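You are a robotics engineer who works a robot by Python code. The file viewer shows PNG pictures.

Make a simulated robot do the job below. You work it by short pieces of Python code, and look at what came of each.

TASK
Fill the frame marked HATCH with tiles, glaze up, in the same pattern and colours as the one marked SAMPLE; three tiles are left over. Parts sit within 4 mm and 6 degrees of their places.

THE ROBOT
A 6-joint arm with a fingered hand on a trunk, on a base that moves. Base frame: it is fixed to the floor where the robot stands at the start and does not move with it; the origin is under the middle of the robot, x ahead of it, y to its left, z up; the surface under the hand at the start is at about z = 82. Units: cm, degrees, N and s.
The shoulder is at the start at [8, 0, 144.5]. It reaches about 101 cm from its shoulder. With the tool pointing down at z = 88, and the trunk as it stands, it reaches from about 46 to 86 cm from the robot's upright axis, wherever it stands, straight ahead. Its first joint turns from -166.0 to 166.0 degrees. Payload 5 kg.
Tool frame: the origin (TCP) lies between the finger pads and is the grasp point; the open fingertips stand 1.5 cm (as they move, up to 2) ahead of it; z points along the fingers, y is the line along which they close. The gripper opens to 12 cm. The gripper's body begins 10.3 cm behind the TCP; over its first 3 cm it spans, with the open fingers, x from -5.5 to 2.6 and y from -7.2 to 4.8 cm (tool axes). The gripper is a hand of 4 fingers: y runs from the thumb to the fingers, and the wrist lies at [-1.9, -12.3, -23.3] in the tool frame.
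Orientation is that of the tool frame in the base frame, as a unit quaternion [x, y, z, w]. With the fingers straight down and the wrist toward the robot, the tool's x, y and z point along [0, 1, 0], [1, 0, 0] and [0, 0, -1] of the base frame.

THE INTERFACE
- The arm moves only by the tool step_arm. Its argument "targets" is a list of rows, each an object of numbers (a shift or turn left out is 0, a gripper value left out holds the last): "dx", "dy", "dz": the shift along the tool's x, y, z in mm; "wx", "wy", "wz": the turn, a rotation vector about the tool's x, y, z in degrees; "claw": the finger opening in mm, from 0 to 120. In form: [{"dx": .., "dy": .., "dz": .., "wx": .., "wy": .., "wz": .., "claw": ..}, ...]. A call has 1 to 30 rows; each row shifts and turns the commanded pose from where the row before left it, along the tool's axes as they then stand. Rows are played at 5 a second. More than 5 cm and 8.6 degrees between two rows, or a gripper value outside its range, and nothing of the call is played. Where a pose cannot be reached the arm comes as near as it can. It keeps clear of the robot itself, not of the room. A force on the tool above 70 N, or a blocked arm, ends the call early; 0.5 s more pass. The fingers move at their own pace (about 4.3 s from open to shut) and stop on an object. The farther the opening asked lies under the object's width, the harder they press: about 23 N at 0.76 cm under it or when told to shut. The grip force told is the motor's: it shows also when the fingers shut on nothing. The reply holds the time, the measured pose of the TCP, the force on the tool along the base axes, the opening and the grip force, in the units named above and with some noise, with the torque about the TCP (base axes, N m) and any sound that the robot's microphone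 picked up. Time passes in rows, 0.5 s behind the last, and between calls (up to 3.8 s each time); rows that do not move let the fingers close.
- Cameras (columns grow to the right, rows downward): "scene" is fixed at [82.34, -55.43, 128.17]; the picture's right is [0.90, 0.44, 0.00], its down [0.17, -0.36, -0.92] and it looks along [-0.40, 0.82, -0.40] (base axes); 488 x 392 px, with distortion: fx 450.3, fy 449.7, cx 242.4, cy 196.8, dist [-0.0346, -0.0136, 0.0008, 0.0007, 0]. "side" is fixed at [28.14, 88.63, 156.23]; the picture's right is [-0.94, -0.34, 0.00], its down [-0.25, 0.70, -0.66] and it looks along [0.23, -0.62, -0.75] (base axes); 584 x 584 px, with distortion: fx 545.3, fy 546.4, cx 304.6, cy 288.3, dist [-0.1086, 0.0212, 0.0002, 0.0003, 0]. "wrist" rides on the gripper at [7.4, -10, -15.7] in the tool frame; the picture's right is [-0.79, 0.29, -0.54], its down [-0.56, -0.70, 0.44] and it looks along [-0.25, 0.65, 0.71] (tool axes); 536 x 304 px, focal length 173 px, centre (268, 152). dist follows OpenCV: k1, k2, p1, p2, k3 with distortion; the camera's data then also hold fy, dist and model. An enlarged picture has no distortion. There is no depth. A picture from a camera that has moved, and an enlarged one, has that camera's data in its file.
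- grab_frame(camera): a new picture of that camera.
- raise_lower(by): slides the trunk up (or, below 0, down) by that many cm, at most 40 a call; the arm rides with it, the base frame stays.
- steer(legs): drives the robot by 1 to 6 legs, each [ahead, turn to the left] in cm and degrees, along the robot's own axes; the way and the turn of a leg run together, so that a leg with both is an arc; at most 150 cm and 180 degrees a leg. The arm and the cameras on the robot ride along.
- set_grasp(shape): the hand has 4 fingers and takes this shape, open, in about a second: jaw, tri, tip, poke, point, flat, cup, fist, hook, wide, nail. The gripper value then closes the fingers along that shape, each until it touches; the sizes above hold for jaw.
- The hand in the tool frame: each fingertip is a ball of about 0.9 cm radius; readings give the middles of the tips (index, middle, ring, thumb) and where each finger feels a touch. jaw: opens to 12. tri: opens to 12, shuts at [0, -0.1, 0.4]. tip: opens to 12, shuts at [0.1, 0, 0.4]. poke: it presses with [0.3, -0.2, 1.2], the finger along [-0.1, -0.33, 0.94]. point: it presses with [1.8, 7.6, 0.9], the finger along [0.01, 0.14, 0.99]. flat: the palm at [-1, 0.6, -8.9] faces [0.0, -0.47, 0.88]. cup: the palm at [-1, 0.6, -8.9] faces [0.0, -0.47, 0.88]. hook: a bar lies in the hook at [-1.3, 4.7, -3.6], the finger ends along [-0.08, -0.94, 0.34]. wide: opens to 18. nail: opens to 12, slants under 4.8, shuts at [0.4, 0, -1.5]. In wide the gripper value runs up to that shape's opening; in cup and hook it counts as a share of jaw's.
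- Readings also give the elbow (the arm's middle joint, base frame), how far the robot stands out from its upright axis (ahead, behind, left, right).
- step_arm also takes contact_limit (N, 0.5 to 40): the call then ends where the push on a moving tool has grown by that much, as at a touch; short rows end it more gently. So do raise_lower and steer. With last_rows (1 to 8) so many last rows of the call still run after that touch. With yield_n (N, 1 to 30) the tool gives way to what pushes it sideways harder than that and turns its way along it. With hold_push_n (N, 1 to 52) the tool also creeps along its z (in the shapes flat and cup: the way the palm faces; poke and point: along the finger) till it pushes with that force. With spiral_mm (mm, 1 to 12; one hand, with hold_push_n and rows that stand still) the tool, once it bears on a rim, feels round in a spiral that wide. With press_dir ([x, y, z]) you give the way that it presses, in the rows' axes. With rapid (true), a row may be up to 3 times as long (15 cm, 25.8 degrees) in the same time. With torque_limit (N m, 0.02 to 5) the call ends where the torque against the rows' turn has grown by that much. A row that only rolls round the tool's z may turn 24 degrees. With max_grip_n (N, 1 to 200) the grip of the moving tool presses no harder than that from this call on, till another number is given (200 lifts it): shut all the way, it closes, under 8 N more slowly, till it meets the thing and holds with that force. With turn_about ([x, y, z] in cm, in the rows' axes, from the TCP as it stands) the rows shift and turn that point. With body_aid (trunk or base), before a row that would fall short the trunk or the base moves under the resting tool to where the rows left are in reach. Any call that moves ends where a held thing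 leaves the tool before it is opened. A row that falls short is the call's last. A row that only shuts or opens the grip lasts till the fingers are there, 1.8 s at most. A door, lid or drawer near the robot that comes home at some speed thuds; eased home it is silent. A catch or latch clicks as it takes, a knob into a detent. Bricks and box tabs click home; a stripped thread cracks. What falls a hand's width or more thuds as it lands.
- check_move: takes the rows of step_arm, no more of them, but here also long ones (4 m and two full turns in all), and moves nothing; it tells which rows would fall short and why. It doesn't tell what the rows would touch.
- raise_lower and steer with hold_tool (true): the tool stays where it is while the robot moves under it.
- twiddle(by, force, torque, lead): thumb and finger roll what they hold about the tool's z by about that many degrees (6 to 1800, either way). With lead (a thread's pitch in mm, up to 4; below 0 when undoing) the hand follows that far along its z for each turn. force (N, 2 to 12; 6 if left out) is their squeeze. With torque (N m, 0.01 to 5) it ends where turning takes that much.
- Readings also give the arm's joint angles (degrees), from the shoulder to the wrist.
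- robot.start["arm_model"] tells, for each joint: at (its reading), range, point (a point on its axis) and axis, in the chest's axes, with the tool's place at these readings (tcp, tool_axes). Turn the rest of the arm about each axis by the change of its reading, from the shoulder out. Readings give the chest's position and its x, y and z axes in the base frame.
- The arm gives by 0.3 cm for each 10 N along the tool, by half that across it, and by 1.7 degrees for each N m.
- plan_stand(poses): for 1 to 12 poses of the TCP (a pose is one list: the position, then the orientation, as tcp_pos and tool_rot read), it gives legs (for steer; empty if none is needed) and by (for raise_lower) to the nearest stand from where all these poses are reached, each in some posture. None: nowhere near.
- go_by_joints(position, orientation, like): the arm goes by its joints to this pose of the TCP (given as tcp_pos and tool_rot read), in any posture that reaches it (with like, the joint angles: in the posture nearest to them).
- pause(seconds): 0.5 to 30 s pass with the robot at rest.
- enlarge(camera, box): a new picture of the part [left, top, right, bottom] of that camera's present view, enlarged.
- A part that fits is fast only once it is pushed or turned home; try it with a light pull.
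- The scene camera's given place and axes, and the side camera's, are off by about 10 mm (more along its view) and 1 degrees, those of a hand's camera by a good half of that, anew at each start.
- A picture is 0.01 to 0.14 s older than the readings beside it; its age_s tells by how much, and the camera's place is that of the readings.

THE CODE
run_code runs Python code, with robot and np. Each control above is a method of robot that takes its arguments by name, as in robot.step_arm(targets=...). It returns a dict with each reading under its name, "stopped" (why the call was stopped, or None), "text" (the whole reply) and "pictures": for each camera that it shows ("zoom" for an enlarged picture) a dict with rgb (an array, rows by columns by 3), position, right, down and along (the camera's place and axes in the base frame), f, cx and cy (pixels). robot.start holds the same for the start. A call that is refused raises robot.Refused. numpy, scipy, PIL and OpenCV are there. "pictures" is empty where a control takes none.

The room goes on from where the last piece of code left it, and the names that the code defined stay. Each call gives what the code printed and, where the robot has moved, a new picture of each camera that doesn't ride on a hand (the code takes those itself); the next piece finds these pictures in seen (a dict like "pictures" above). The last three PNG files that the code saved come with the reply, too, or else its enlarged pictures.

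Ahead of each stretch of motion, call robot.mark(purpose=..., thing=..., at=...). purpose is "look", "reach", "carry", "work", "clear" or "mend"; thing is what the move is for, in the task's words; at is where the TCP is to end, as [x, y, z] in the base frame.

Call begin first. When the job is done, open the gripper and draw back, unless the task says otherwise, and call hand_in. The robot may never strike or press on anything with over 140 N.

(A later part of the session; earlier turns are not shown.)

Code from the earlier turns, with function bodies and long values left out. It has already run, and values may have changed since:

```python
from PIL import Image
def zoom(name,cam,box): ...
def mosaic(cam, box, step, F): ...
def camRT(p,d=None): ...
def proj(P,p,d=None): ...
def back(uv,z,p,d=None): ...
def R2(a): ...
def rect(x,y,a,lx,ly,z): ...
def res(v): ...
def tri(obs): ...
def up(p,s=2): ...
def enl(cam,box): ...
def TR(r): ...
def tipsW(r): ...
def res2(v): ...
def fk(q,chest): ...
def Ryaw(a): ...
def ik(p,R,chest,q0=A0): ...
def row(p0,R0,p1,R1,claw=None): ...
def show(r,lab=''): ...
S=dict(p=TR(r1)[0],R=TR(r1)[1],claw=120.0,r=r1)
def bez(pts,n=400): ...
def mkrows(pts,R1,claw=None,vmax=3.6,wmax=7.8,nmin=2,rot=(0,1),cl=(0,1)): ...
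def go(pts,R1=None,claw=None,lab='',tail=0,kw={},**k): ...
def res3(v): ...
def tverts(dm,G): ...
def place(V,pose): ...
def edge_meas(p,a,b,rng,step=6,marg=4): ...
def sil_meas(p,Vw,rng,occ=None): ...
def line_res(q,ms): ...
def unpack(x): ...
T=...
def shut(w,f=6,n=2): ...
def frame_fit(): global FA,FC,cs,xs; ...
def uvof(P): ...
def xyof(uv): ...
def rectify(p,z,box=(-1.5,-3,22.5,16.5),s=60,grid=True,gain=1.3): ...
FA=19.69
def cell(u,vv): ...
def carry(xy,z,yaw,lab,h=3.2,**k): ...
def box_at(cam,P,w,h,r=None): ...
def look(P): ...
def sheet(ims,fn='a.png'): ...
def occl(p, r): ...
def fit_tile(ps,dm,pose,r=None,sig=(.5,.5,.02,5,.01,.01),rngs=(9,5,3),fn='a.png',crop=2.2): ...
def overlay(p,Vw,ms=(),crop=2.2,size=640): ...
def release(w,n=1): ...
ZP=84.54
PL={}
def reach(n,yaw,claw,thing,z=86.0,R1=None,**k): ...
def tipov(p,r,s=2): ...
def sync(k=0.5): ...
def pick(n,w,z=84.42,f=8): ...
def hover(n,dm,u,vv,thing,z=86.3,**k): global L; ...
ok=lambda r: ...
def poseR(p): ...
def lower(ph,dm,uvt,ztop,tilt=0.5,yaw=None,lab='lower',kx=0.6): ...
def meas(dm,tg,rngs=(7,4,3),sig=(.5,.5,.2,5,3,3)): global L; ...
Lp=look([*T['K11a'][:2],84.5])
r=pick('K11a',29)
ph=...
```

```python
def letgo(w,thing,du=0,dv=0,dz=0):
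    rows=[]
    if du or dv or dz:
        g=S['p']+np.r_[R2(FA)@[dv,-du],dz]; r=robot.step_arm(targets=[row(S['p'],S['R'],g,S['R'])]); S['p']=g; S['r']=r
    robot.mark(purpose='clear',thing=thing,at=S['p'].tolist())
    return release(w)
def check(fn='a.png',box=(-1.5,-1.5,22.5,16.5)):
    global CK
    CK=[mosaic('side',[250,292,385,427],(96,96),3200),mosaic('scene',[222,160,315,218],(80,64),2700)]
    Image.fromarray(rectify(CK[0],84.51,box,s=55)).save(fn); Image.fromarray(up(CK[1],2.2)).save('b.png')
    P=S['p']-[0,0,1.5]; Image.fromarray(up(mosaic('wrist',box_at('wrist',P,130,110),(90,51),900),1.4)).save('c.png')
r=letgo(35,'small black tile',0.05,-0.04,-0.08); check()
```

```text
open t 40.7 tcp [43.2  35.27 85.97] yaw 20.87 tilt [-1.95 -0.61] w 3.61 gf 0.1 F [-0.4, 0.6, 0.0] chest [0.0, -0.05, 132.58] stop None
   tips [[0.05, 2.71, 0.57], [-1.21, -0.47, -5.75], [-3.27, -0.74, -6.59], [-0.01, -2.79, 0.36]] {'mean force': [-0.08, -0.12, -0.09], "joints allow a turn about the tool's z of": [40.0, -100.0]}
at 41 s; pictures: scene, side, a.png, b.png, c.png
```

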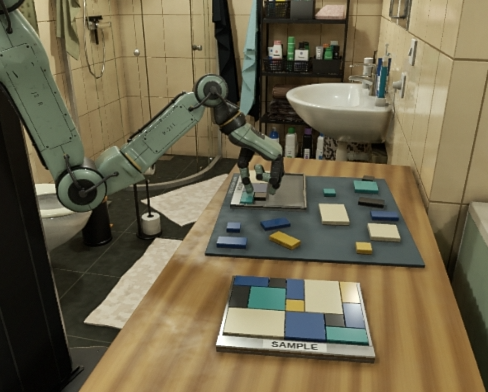

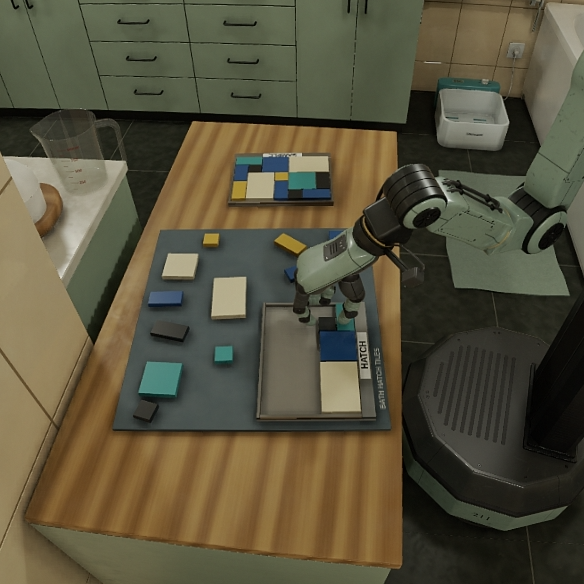

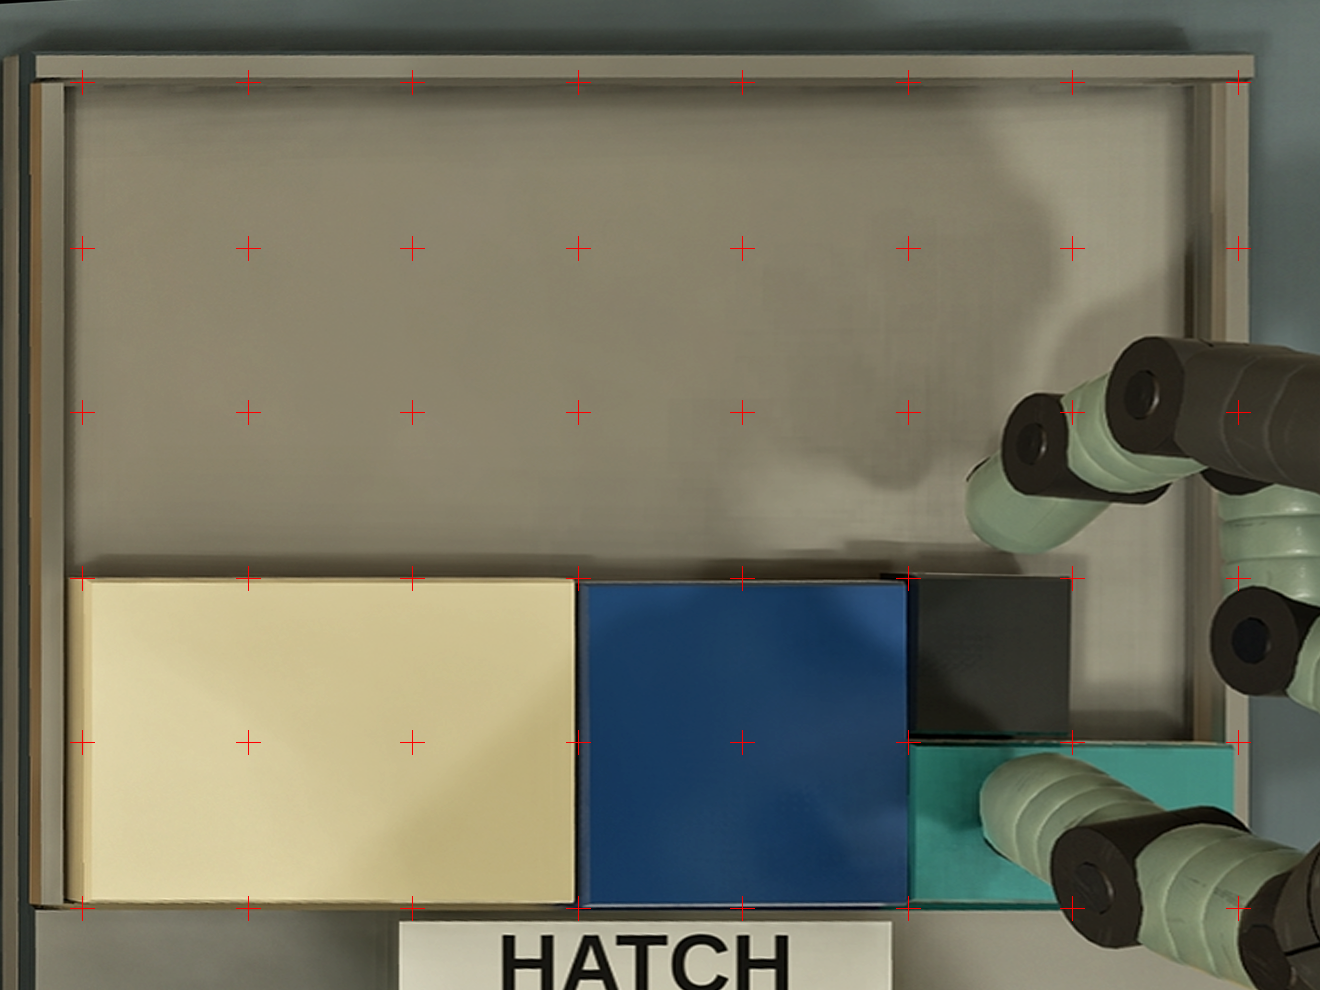

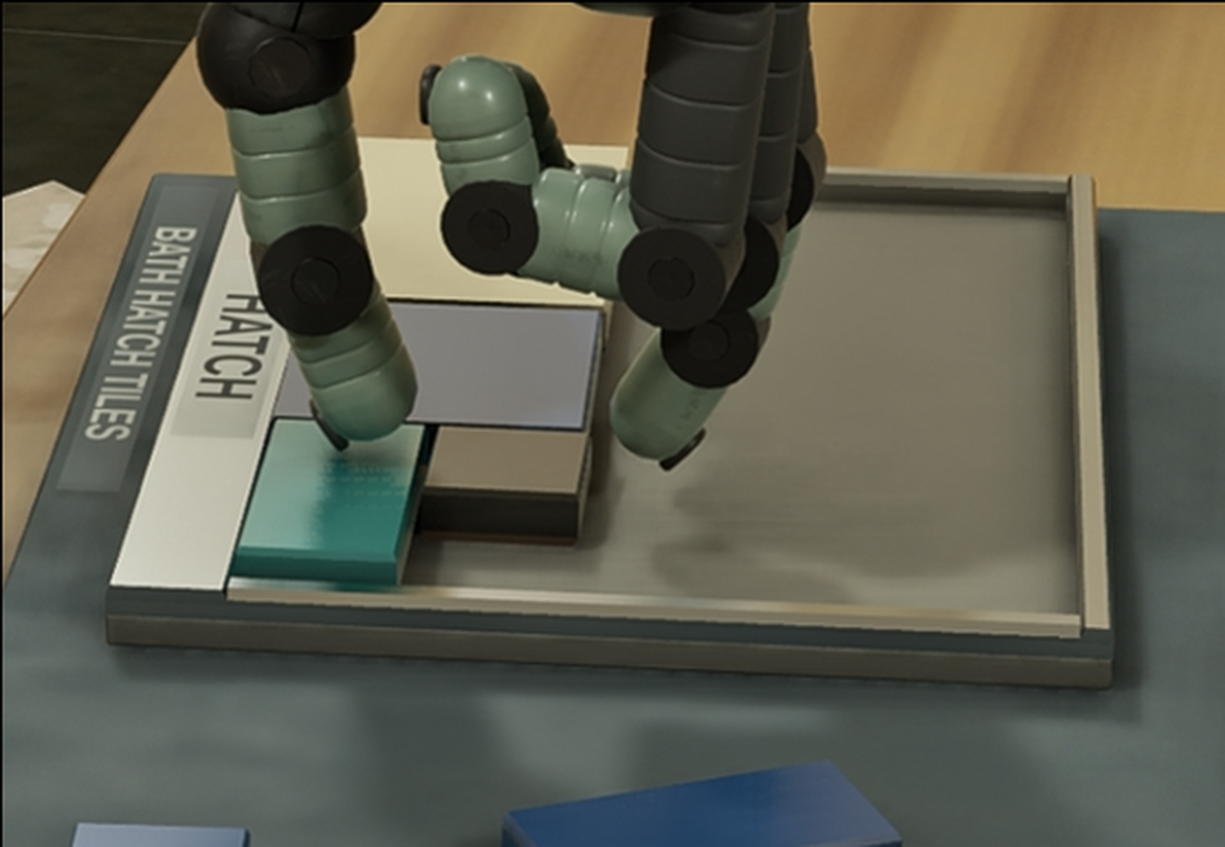

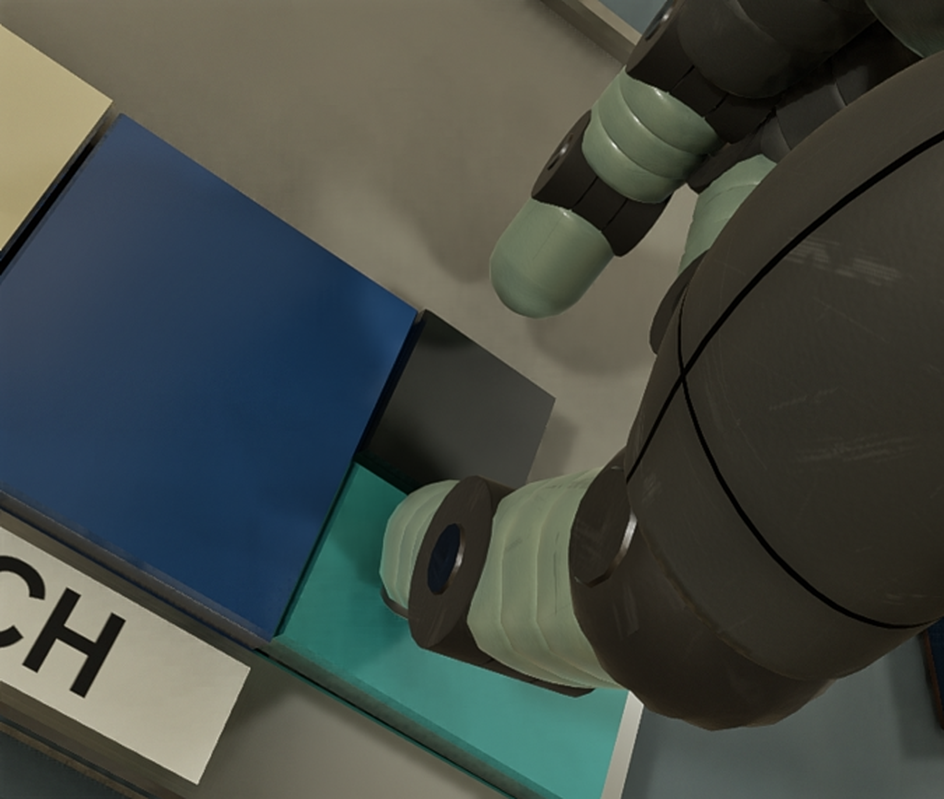

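```python
def hover(n,dm,u,vv,thing,z=86.6,**k):
    robot.mark(purpose='carry',thing=thing,at=[*map(float,cell(u,vv)),86.1])
    ft=np.array(S['r']['fingertips']); off=(ft[0,1]+ft[3,1])/2
    r=carry(cell(u,vv)-R2(FA)@[off-.03,0.03],z,FA,'hover '+n,**k)
    if r['stopped']: return None
    sync(.3)
    return meas(dm,[*cell(u,vv),z-.53,FA,0,0],rngs=(9,5,3))
def fetch(n,yaw,w,dm,u,vv,thing,op=10,**k):
    sync(.3); r=reach(n,yaw,w+op,thing); 
    if r['stopped']: return None
    sync(.3)
    Lp=[enl('side',box_at('side',[*T[n][:2],84.5],96,96)),enl('scene',box_at('scene',[*T[n][:2],84.5],80,64))]; sheet([tipov(Lp[0],r,1.2),tipov(Lp[1],r,1.6)],'b.png')
    r=pick(n,w)
    if ok(r): return hover(n,dm,u,vv,thing,**k)
ph=fetch('B12c',20.6,59,(2,1),6.5,2,'long blue tile')
```

```text
over B12c t 43.7 tcp [71.98 38.63 86.14] yaw 20.62 tilt [0. 0.] w 6.8 gf 0.0 F [-0.2, 0.3, 0.1] chest [0.0, -0.04, 132.58] stop None
   tips [[0.01, 4.3, 0.45], [-1.1, -0.37, -5.57], [-3.27, -0.74, -6.59], [0.05, -4.46, 0.32]] {"joints allow a turn about the tool's z of": [60.0, -70.0]}
   rows 13 err [-0.04  0.    0.14]
side 0 [181.18 329.85] 35.7
side 3 [540.62 321.02] 40.3
scene 0 [591.06 278.55] 37.8
scene 3 [202.83 258.51] 42.3
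down t 44.9 tcp [72.07 38.81 84.46] yaw 20.62 tilt [0.16 0.03] w 6.8 gf 0.1 F [-0.1, 0.5, 0.5] chest [0.01, -0.05, 132.58] stop None
   tips [[0.01, 4.3, 0.45], [-1.1, -0.37, -5.57], [-3.27, -0.74, -6.59], [0.05, -4.46, 0.32]] {"joints allow a turn about the tool's z of": [60.0, -60.0]}
   rows 4 err [0.05 0.18 0.04]
shut t 46.6 tcp [72.09 38.78 84.53] yaw 20.62 tilt [0.16 0.03] w 5.15 gf 7.8 F [0.5, -0.1, 1.3] chest [-0.01, -0.05, 132.58] stop None
   tips [[-0.01, 3.52, 0.47], [-1.07, -0.34, -6.84], [-3.32, -0.76, -7.62], [-0.05, -3.66, 0.3]] {'mean force': [-0.01, 0.09, 0.45], 'touch': [[0.04, 2.89, 0.78], None, None, [0.05, -2.85, 0.67]], "joints allow a turn about the tool's z of": [60.0, -60.0]}
hover B12c t 49.9 tcp [45.56 32.92 86.74] yaw 19.54 tilt [0.07 0.09] w 5.28 gf 4.6 F [-0.4, -0.3, 0.2] chest [0.01, -0.05, 132.58] stop None
   tips [[-0.01, 3.52, 0.47], [-1.09, -0.4, -6.35], [-3.27, -0.78, -7.31], [-0.09, -3.54, 0.29]] {'touch': [[-0.03, 2.86, 0.77], None, None, [-0.09, -2.87, 0.72]], "joints allow a turn about the tool's z of": [50.0, -100.0]}
   rows 15 err [0.06 0.03 0.14]
fit [45.47 32.84 85.98 20.05 -0.42  0.07] uv [19.56  6.05] n 122 inl 0.96
at 50 s; pictures: scene, side, b.png, c.png, a.png
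```

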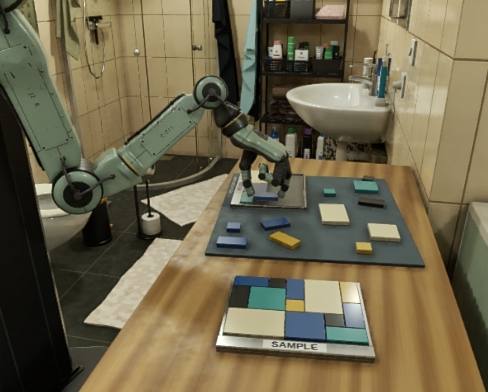

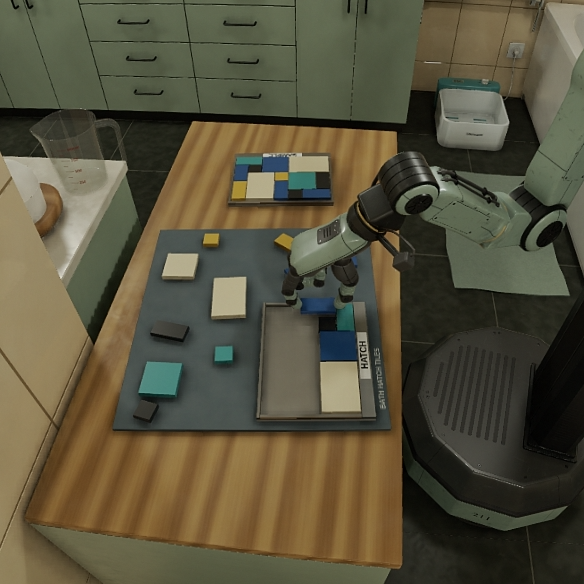

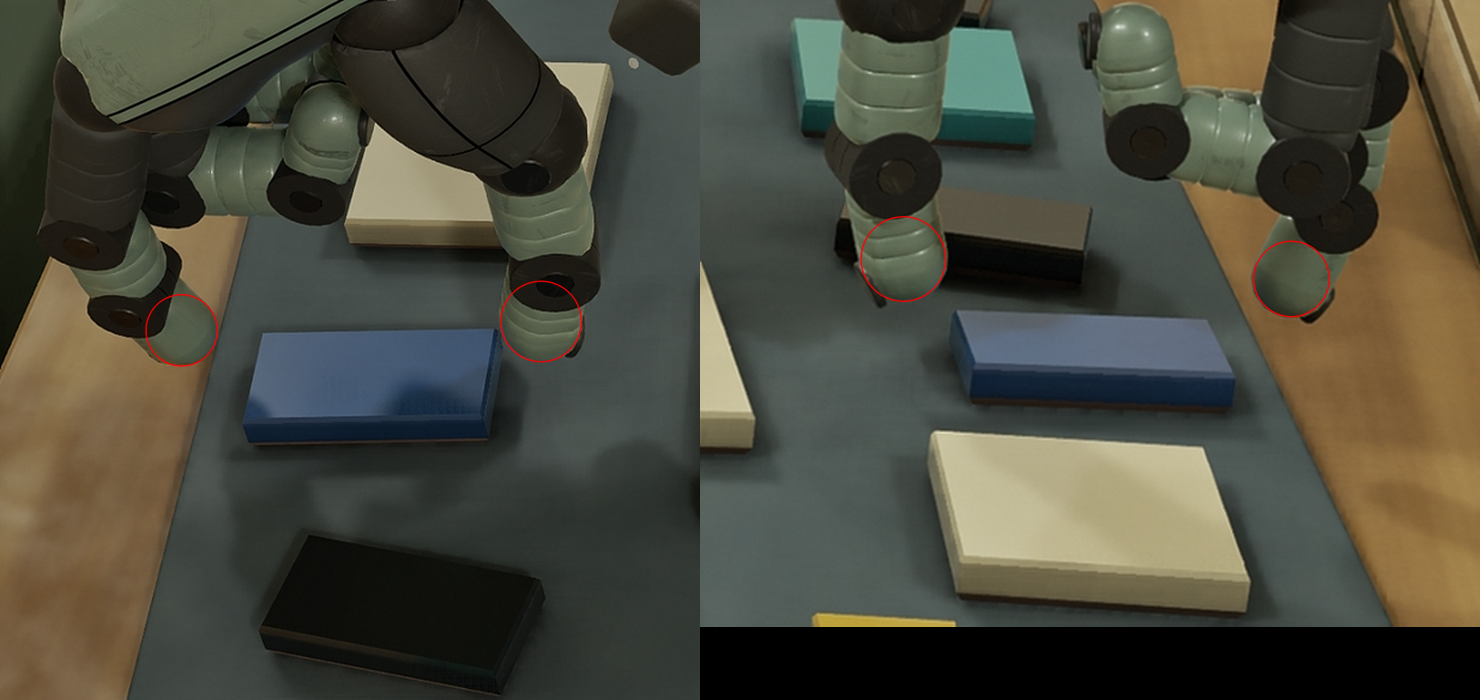

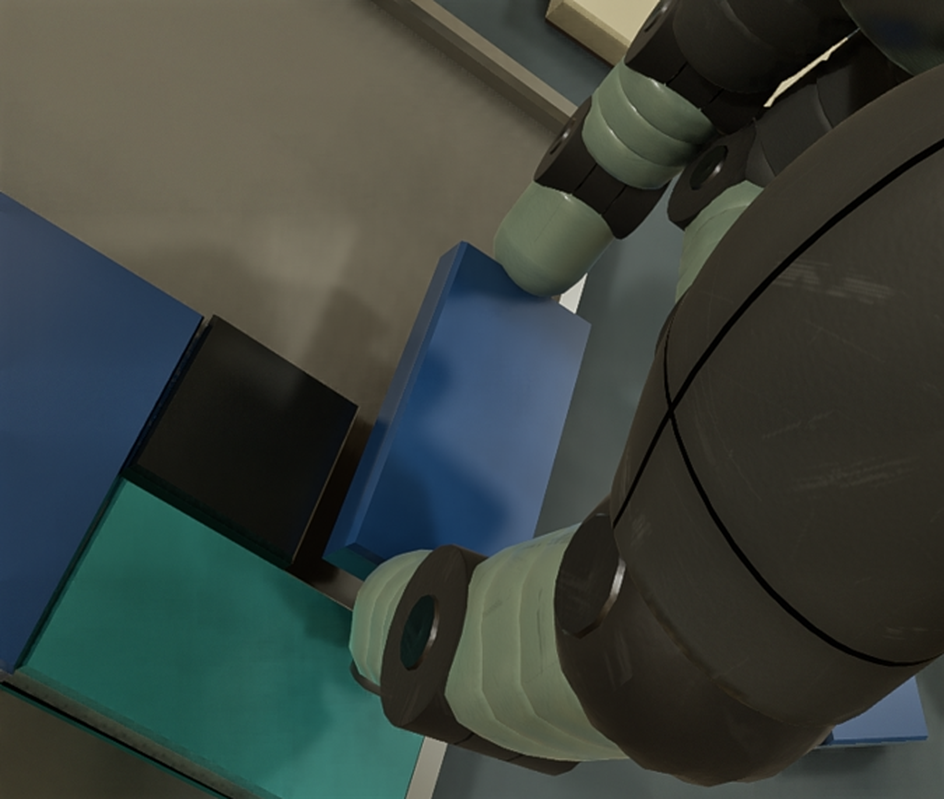

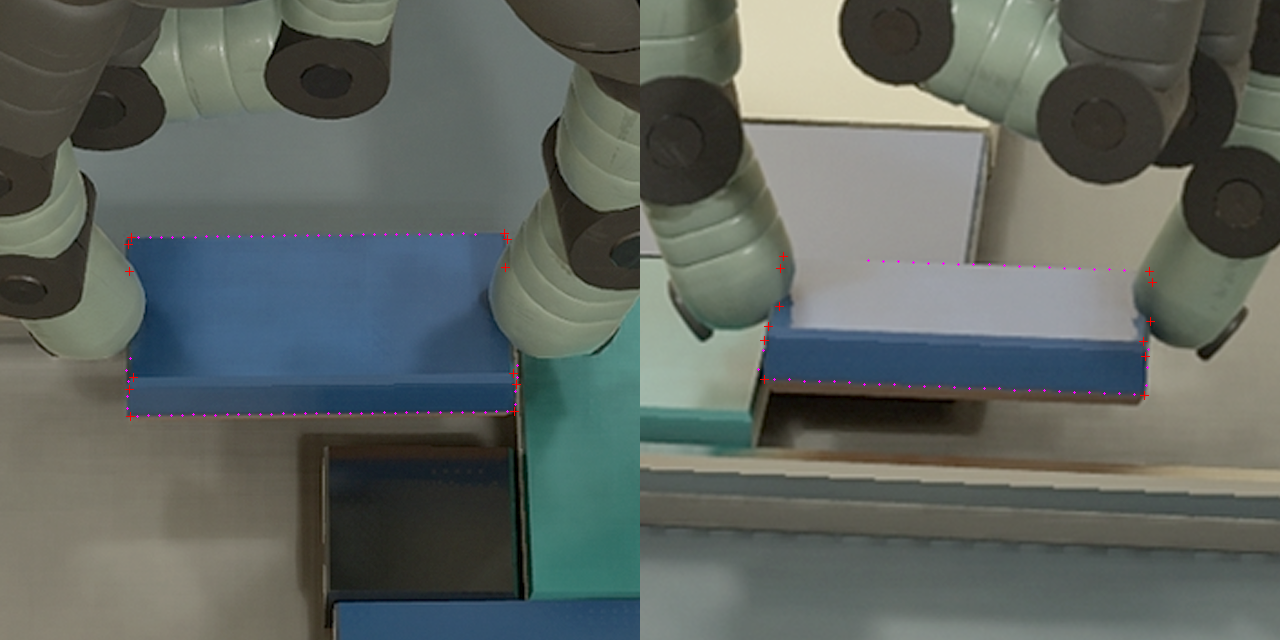

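```python
def pick(n,w,z=84.35,f=8):
    g=np.array([*T[n][:2],z])-[0.03,0.08,0]
    r=go([g+[0,0,.8],g],lab='down',vmax=0.7,kw=dict(contact_limit=4))
    if r['stopped']: return None
    r=shut(max(w-19,0),f); return r
ph2=lower(ph,(2,1),[19.53,6.0],85.44,tilt=0.8)
```

```text
corr [-0.05  0.02 -0.54] [-0.01  0.77 -0.36]
lower t 50.8 tcp [45.4  33.02 86.03] yaw 19.54 tilt [-0.69  0.21] w 5.28 gf 5.4 F [-0.7, 0.3, -0.5] chest [0.01, -0.05, 132.58] stop None
   tips [[-0.01, 3.52, 0.47], [-1.09, -0.4, -6.35], [-3.27, -0.78, -7.31], [-0.09, -3.54, 0.29]] {'touch': [[0.02, 2.9, 0.79], None, None, [-0.09, -2.89, 0.67]], "joints allow a turn about the tool's z of": [50.0, -100.0]}
   rows 2 err [-0.07  0.1  -0.08]
fit [45.42 32.82 85.36 20.09 -0.05  0.69] uv [19.57  5.99] n 125 inl 1.0
at 51 s; pictures: scene, side, c.png, a.png
```

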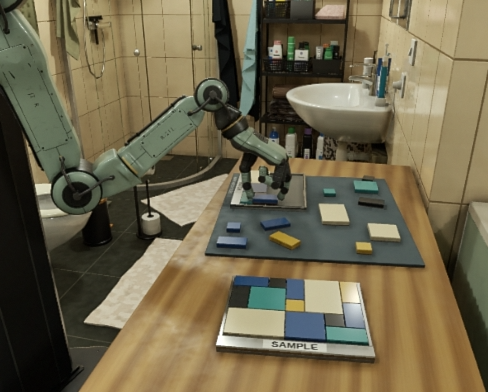

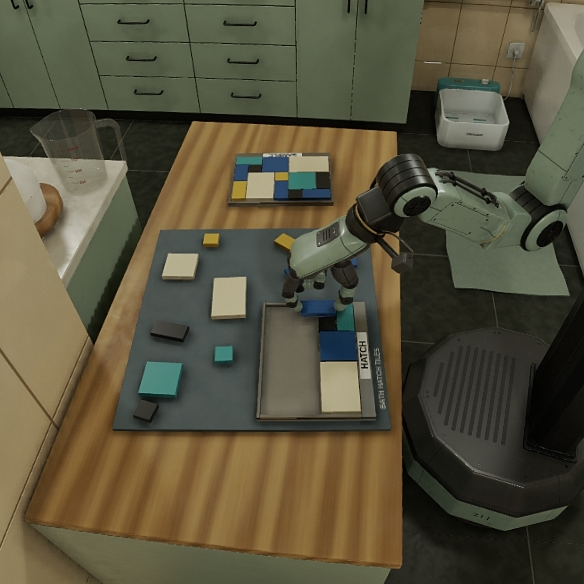

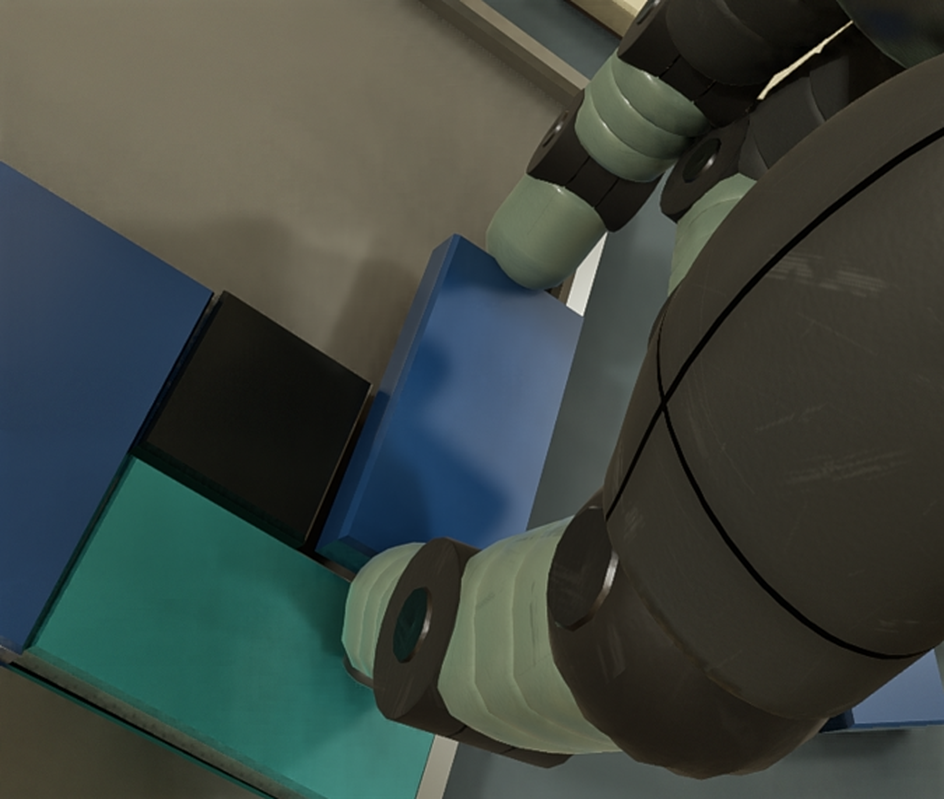

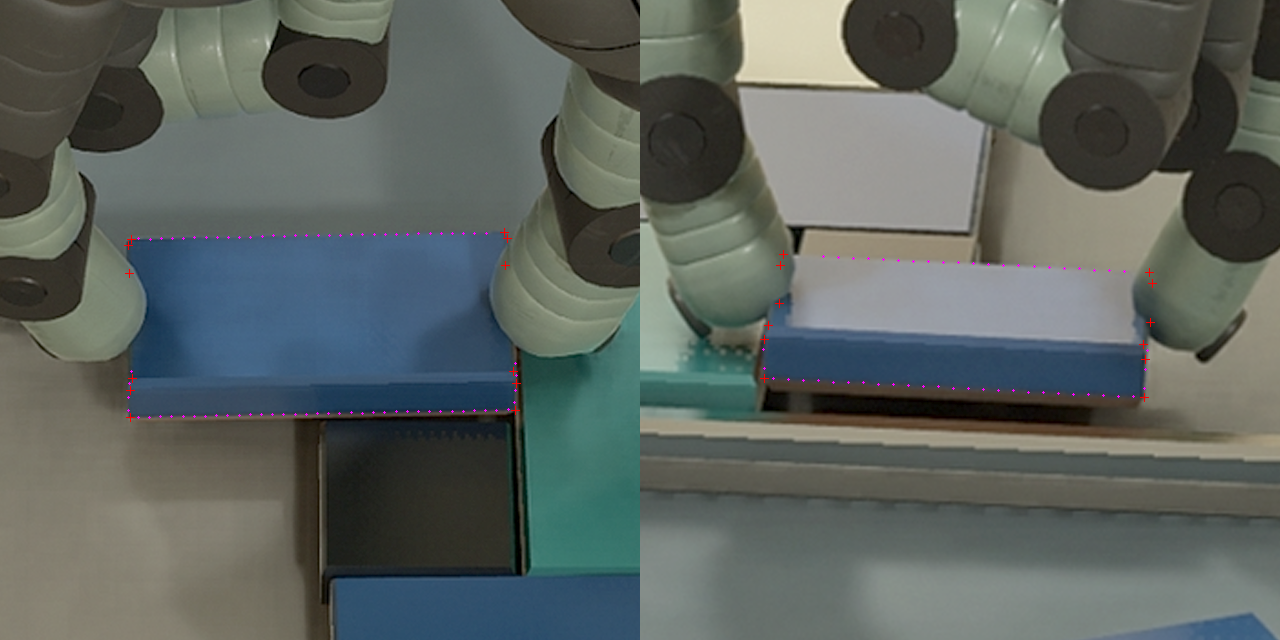

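```python
r=letgo(63,'long blue tile'); check()
```

```text
open t 52.1 tcp [45.4  33.05 86.06] yaw 19.54 tilt [-0.6   0.14] w 6.24 gf 0.0 F [0.0, -0.3, -1.2] chest [0.0, -0.05, 132.58] stop None
   tips [[-0.05, 4.0, 0.47], [-1.12, -0.43, -5.56], [-3.26, -0.84, -6.56], [-0.04, -4.25, 0.3]] {'mean force': [-0.21, -0.14, -0.17], "joints allow a turn about the tool's z of": [50.0, -100.0]}
at 52 s; pictures: scene, side, a.png, b.png, c.png
```

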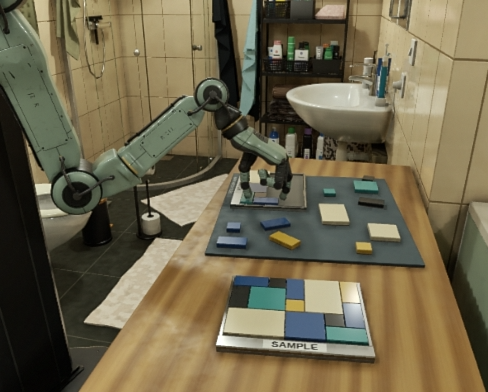

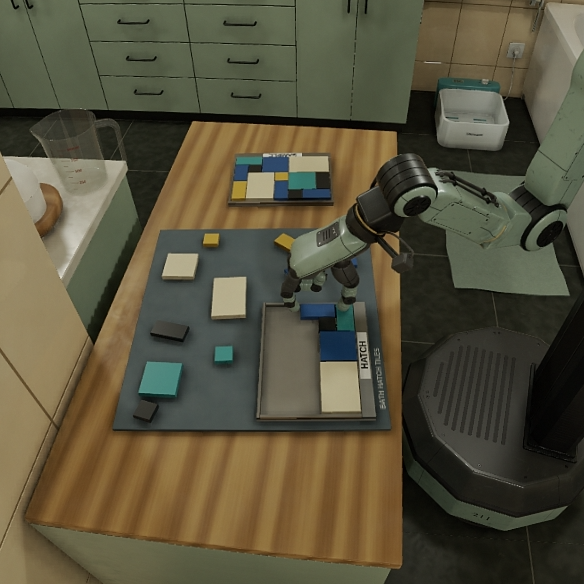

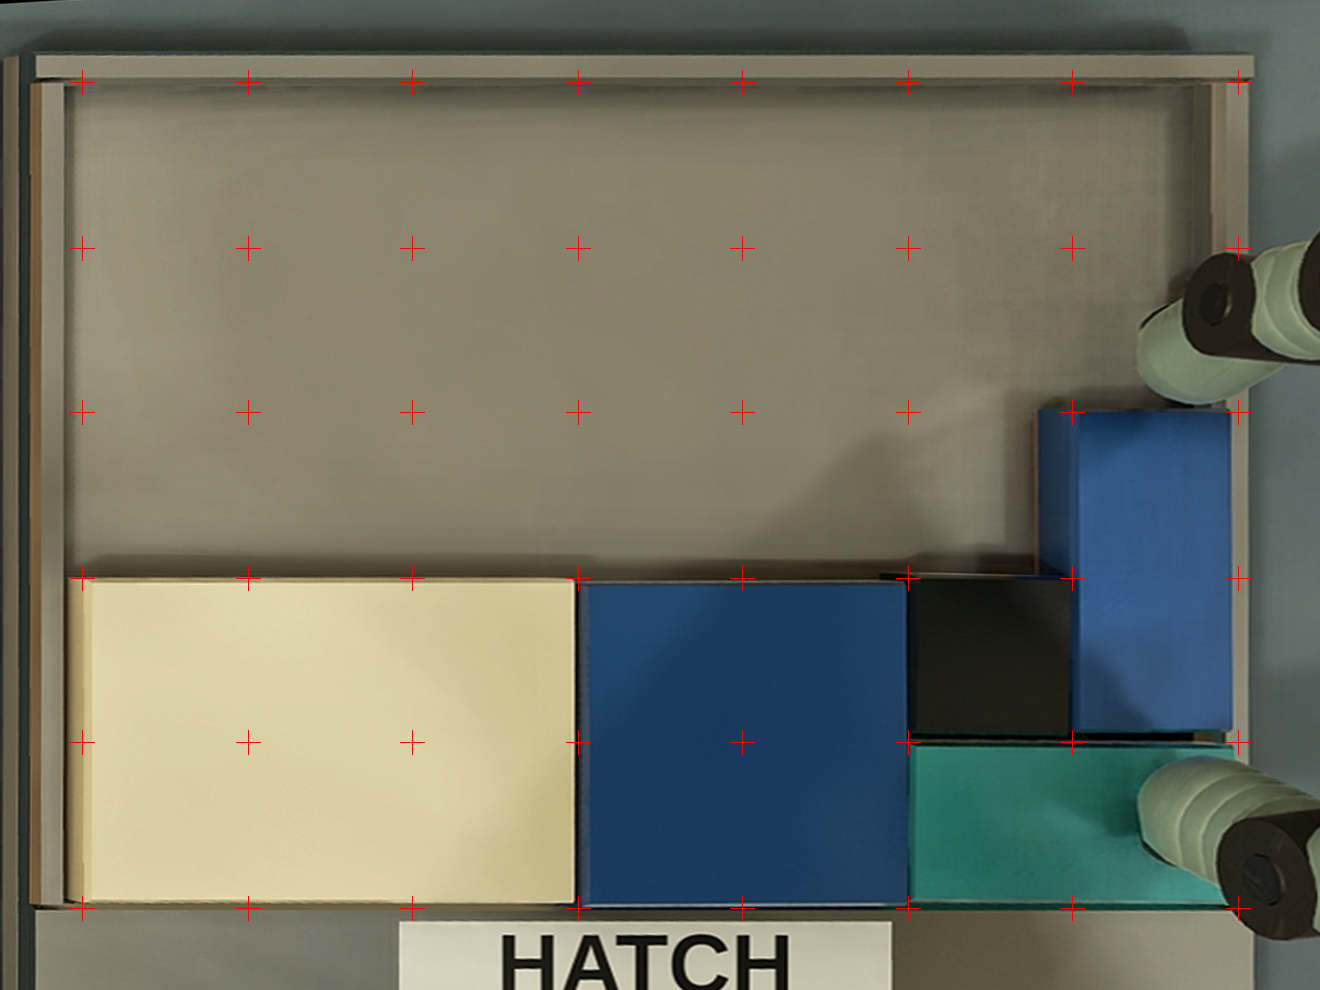

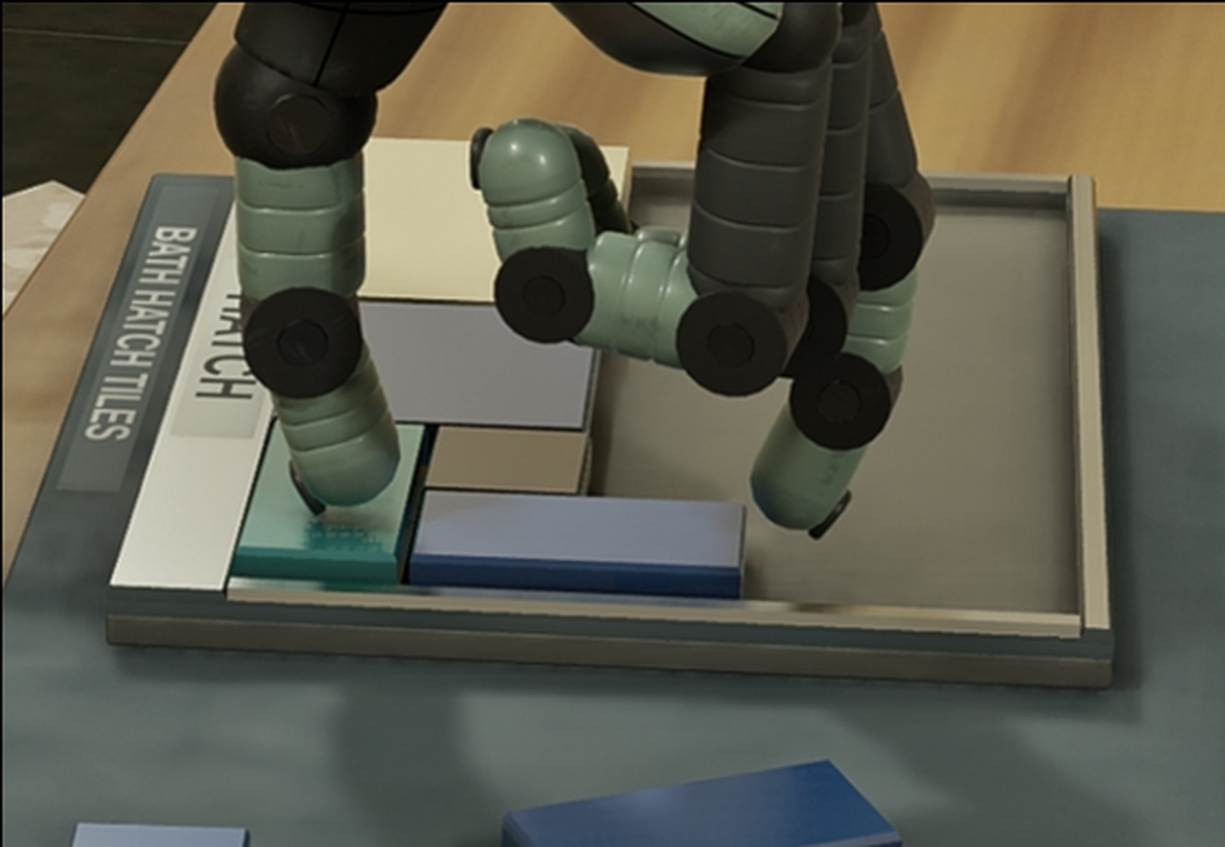

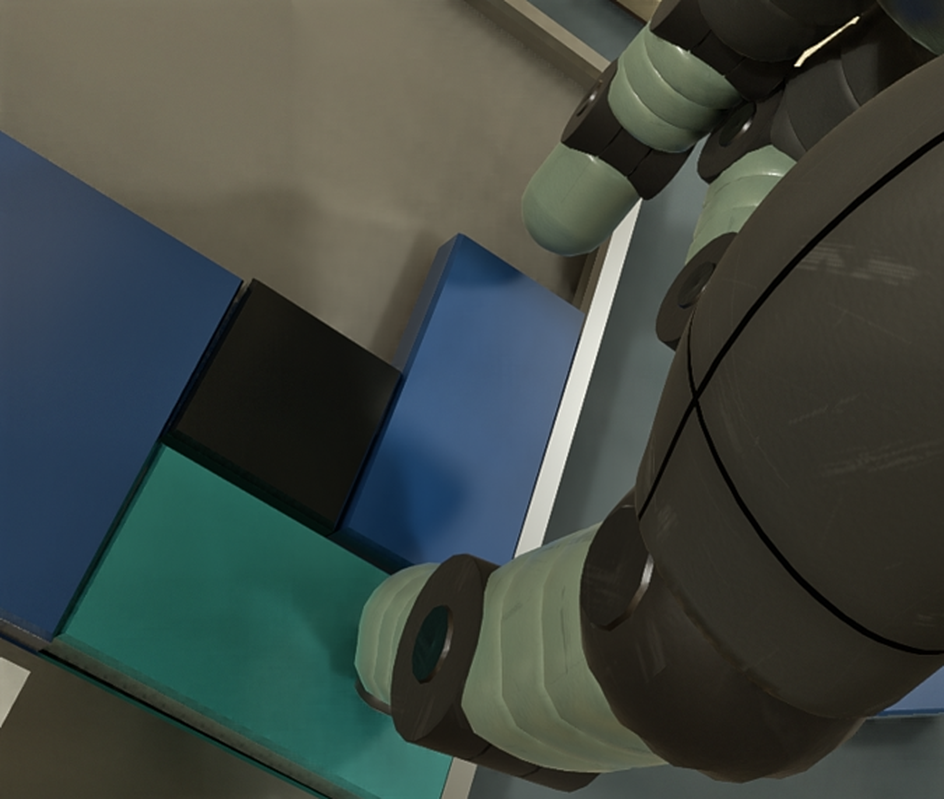

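```python
ph=fetch('Y12',-18.9,59,(2,1),6.5,4,'long yellow tile',op=9)
```

```text
over Y12 t 54.4 tcp [55.93 18.51 86.12] yaw -18.96 tilt [-0.23  0.12] w 6.63 gf 0.1 F [-0.4, 0.1, 0.4] chest [0.0, -0.05, 132.58] stop None
   tips [[-0.02, 4.31, 0.41], [-1.12, -0.43, -5.56], [-3.26, -0.77, -6.51], [-0.18, -4.25, 0.31]] {"joints allow a turn about the tool's z of": [30.0, -120.0]}
   rows 9 err [ 0.03 -0.    0.12]
side 0 [231.8  256.65] 32.7
side 3 [488.62 387.94] 38.1
scene 0 [567.18 341.07] 43.6
scene 3 [242.9  198.72] 46.3
down t 55.6 tcp [56.06 18.63 84.4 ] yaw -18.96 tilt [-0.07  0.09] w 6.63 gf 0.0 F [-0.4, -0.5, 0.5] chest [0.01, -0.05, 132.58] stop None
   tips [[-0.02, 4.31, 0.41], [-1.12, -0.43, -5.56], [-3.26, -0.77, -6.51], [-0.18, -4.25, 0.31]] {"joints allow a turn about the tool's z of": [40.0, -120.0]}
   rows 4 err [0.19 0.2  0.05]
shut t 57.3 tcp [56.05 18.6  84.45] yaw -18.96 tilt [-0.07  0.09] w 5.29 gf 8.1 F [0.3, 0.1, 1.5] chest [0.0, -0.06, 132.58] stop None
   tips [[-0.01, 3.59, 0.47], [-1.1, -0.4, -6.76], [-3.28, -0.61, -7.57], [0.02, -3.72, 0.31]] {'mean force': [0.01, 0.06, 0.58], 'touch': [[0.04, 2.86, 0.5], None, None, [0.07, -3.03, 0.6]], "joints allow a turn about the tool's z of": [40.0, -120.0]}
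hover Y12 t 59.7 tcp [51.32 34.83 86.52] yaw 19.54 tilt [-0.03  0.16] w 5.29 gf 8.1 F [0.1, -0.6, -0.8] chest [0.02, -0.04, 132.58] stop None
   tips [[-0.01, 3.59, 0.47], [-1.07, -0.38, -6.96], [-3.27, -0.64, -7.74], [-0.03, -3.77, 0.39]] {'touch': [[-0.01, 2.8, 0.66], None, None, [0.02, -3.02, 0.66]], "joints allow a turn about the tool's z of": [60.0, -110.0]}
   rows 10 err [ 0.17 -0.08 -0.08]
fit [51.04 35.06 86.09 19.34 -0.45 -0.71] uv [19.35 12.04] n 132 inl 0.99
at 60 s; pictures: scene, side, b.png, c.png, a.png
```

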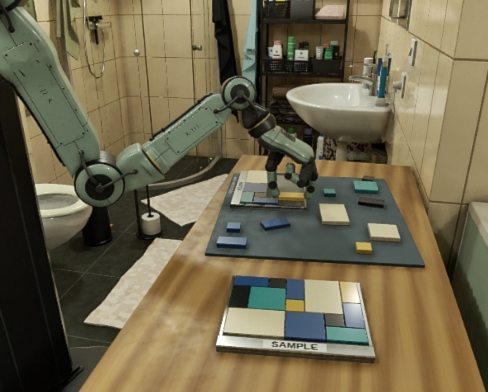

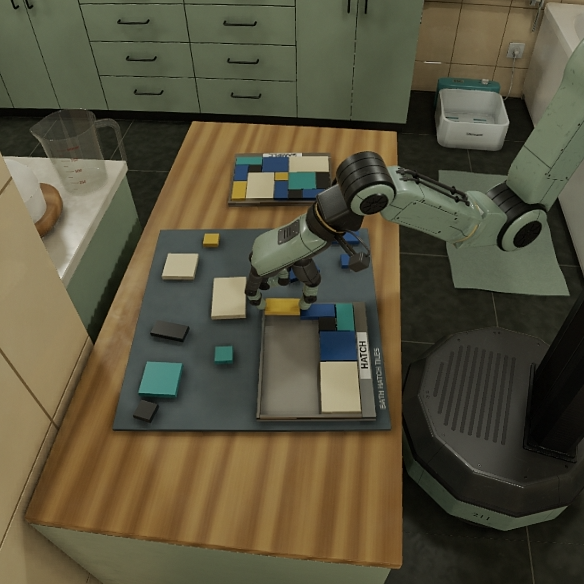

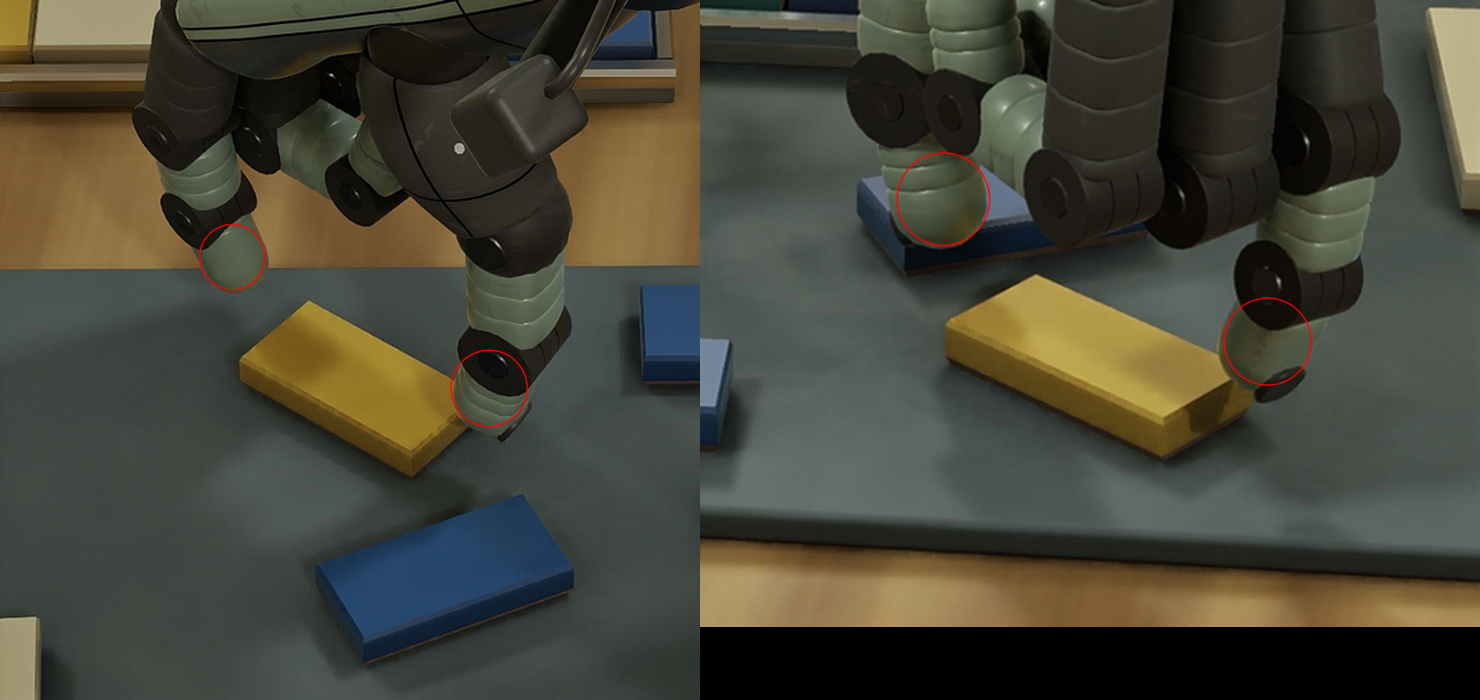

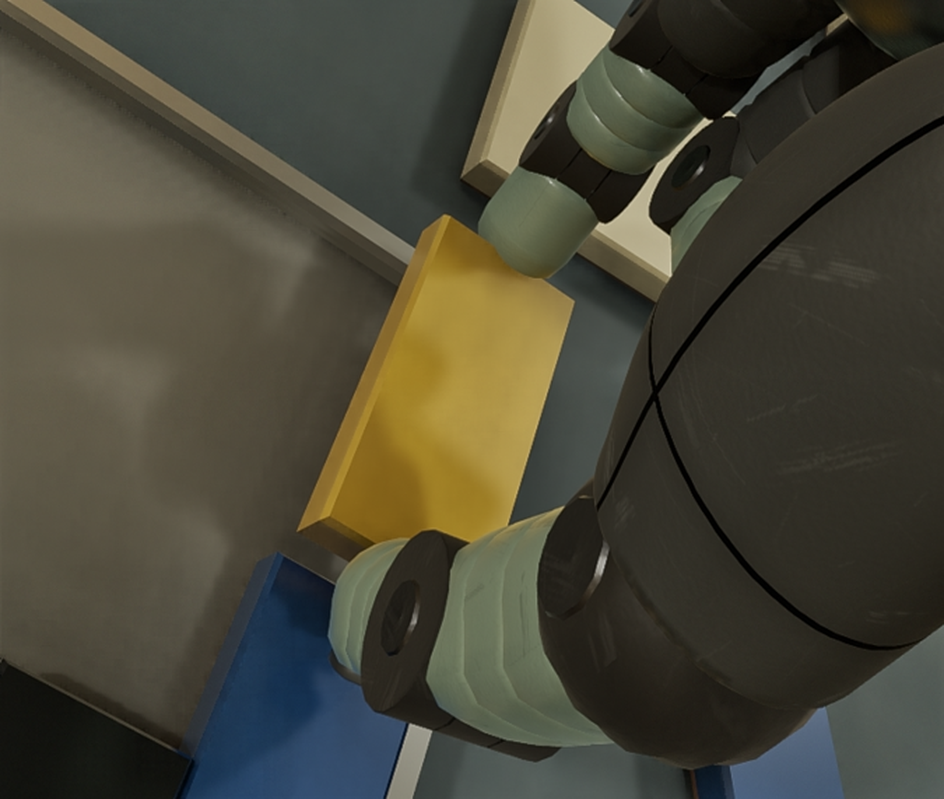

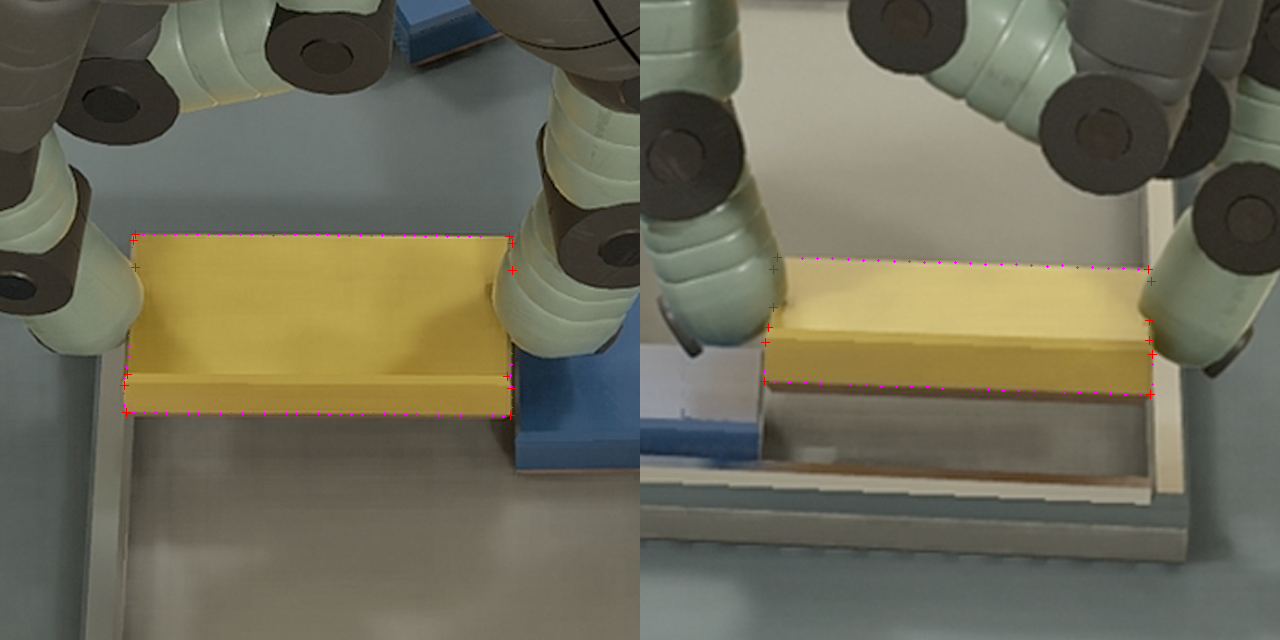

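```python
ph2=lower(ph,(2,1),[19.54,12.08],85.29,tilt=4)
```

```text
corr [ 0.14 -0.15 -0.81] [-1.32  4.53  0.33]
lower t 60.8 tcp [51.35 34.69 85.75] yaw 19.89 tilt [-4.42 -1.51] w 5.19 gf 7.7 F [-0.3, -0.3, 0.0] chest [0.01, 0.03, 132.49] stop None
   tips [[-0.01, 3.59, 0.47], [-1.07, -0.38, -6.96], [-3.27, -0.64, -7.74], [-0.03, -3.77, 0.39]] {'touch': [[-0.01, 2.97, 0.69], None, None, [-0.01, -3.02, 0.67]], "joints allow a turn about the tool's z of": [60.0, -110.0]}
   rows 4 err [ 0.01 -0.05 -0.02]
fit [51.23 34.86 85.27 20.12 -0.7   3.79] uv [19.61 12.15] n 129 inl 0.99
at 61 s; pictures: scene, side, c.png, a.png
```

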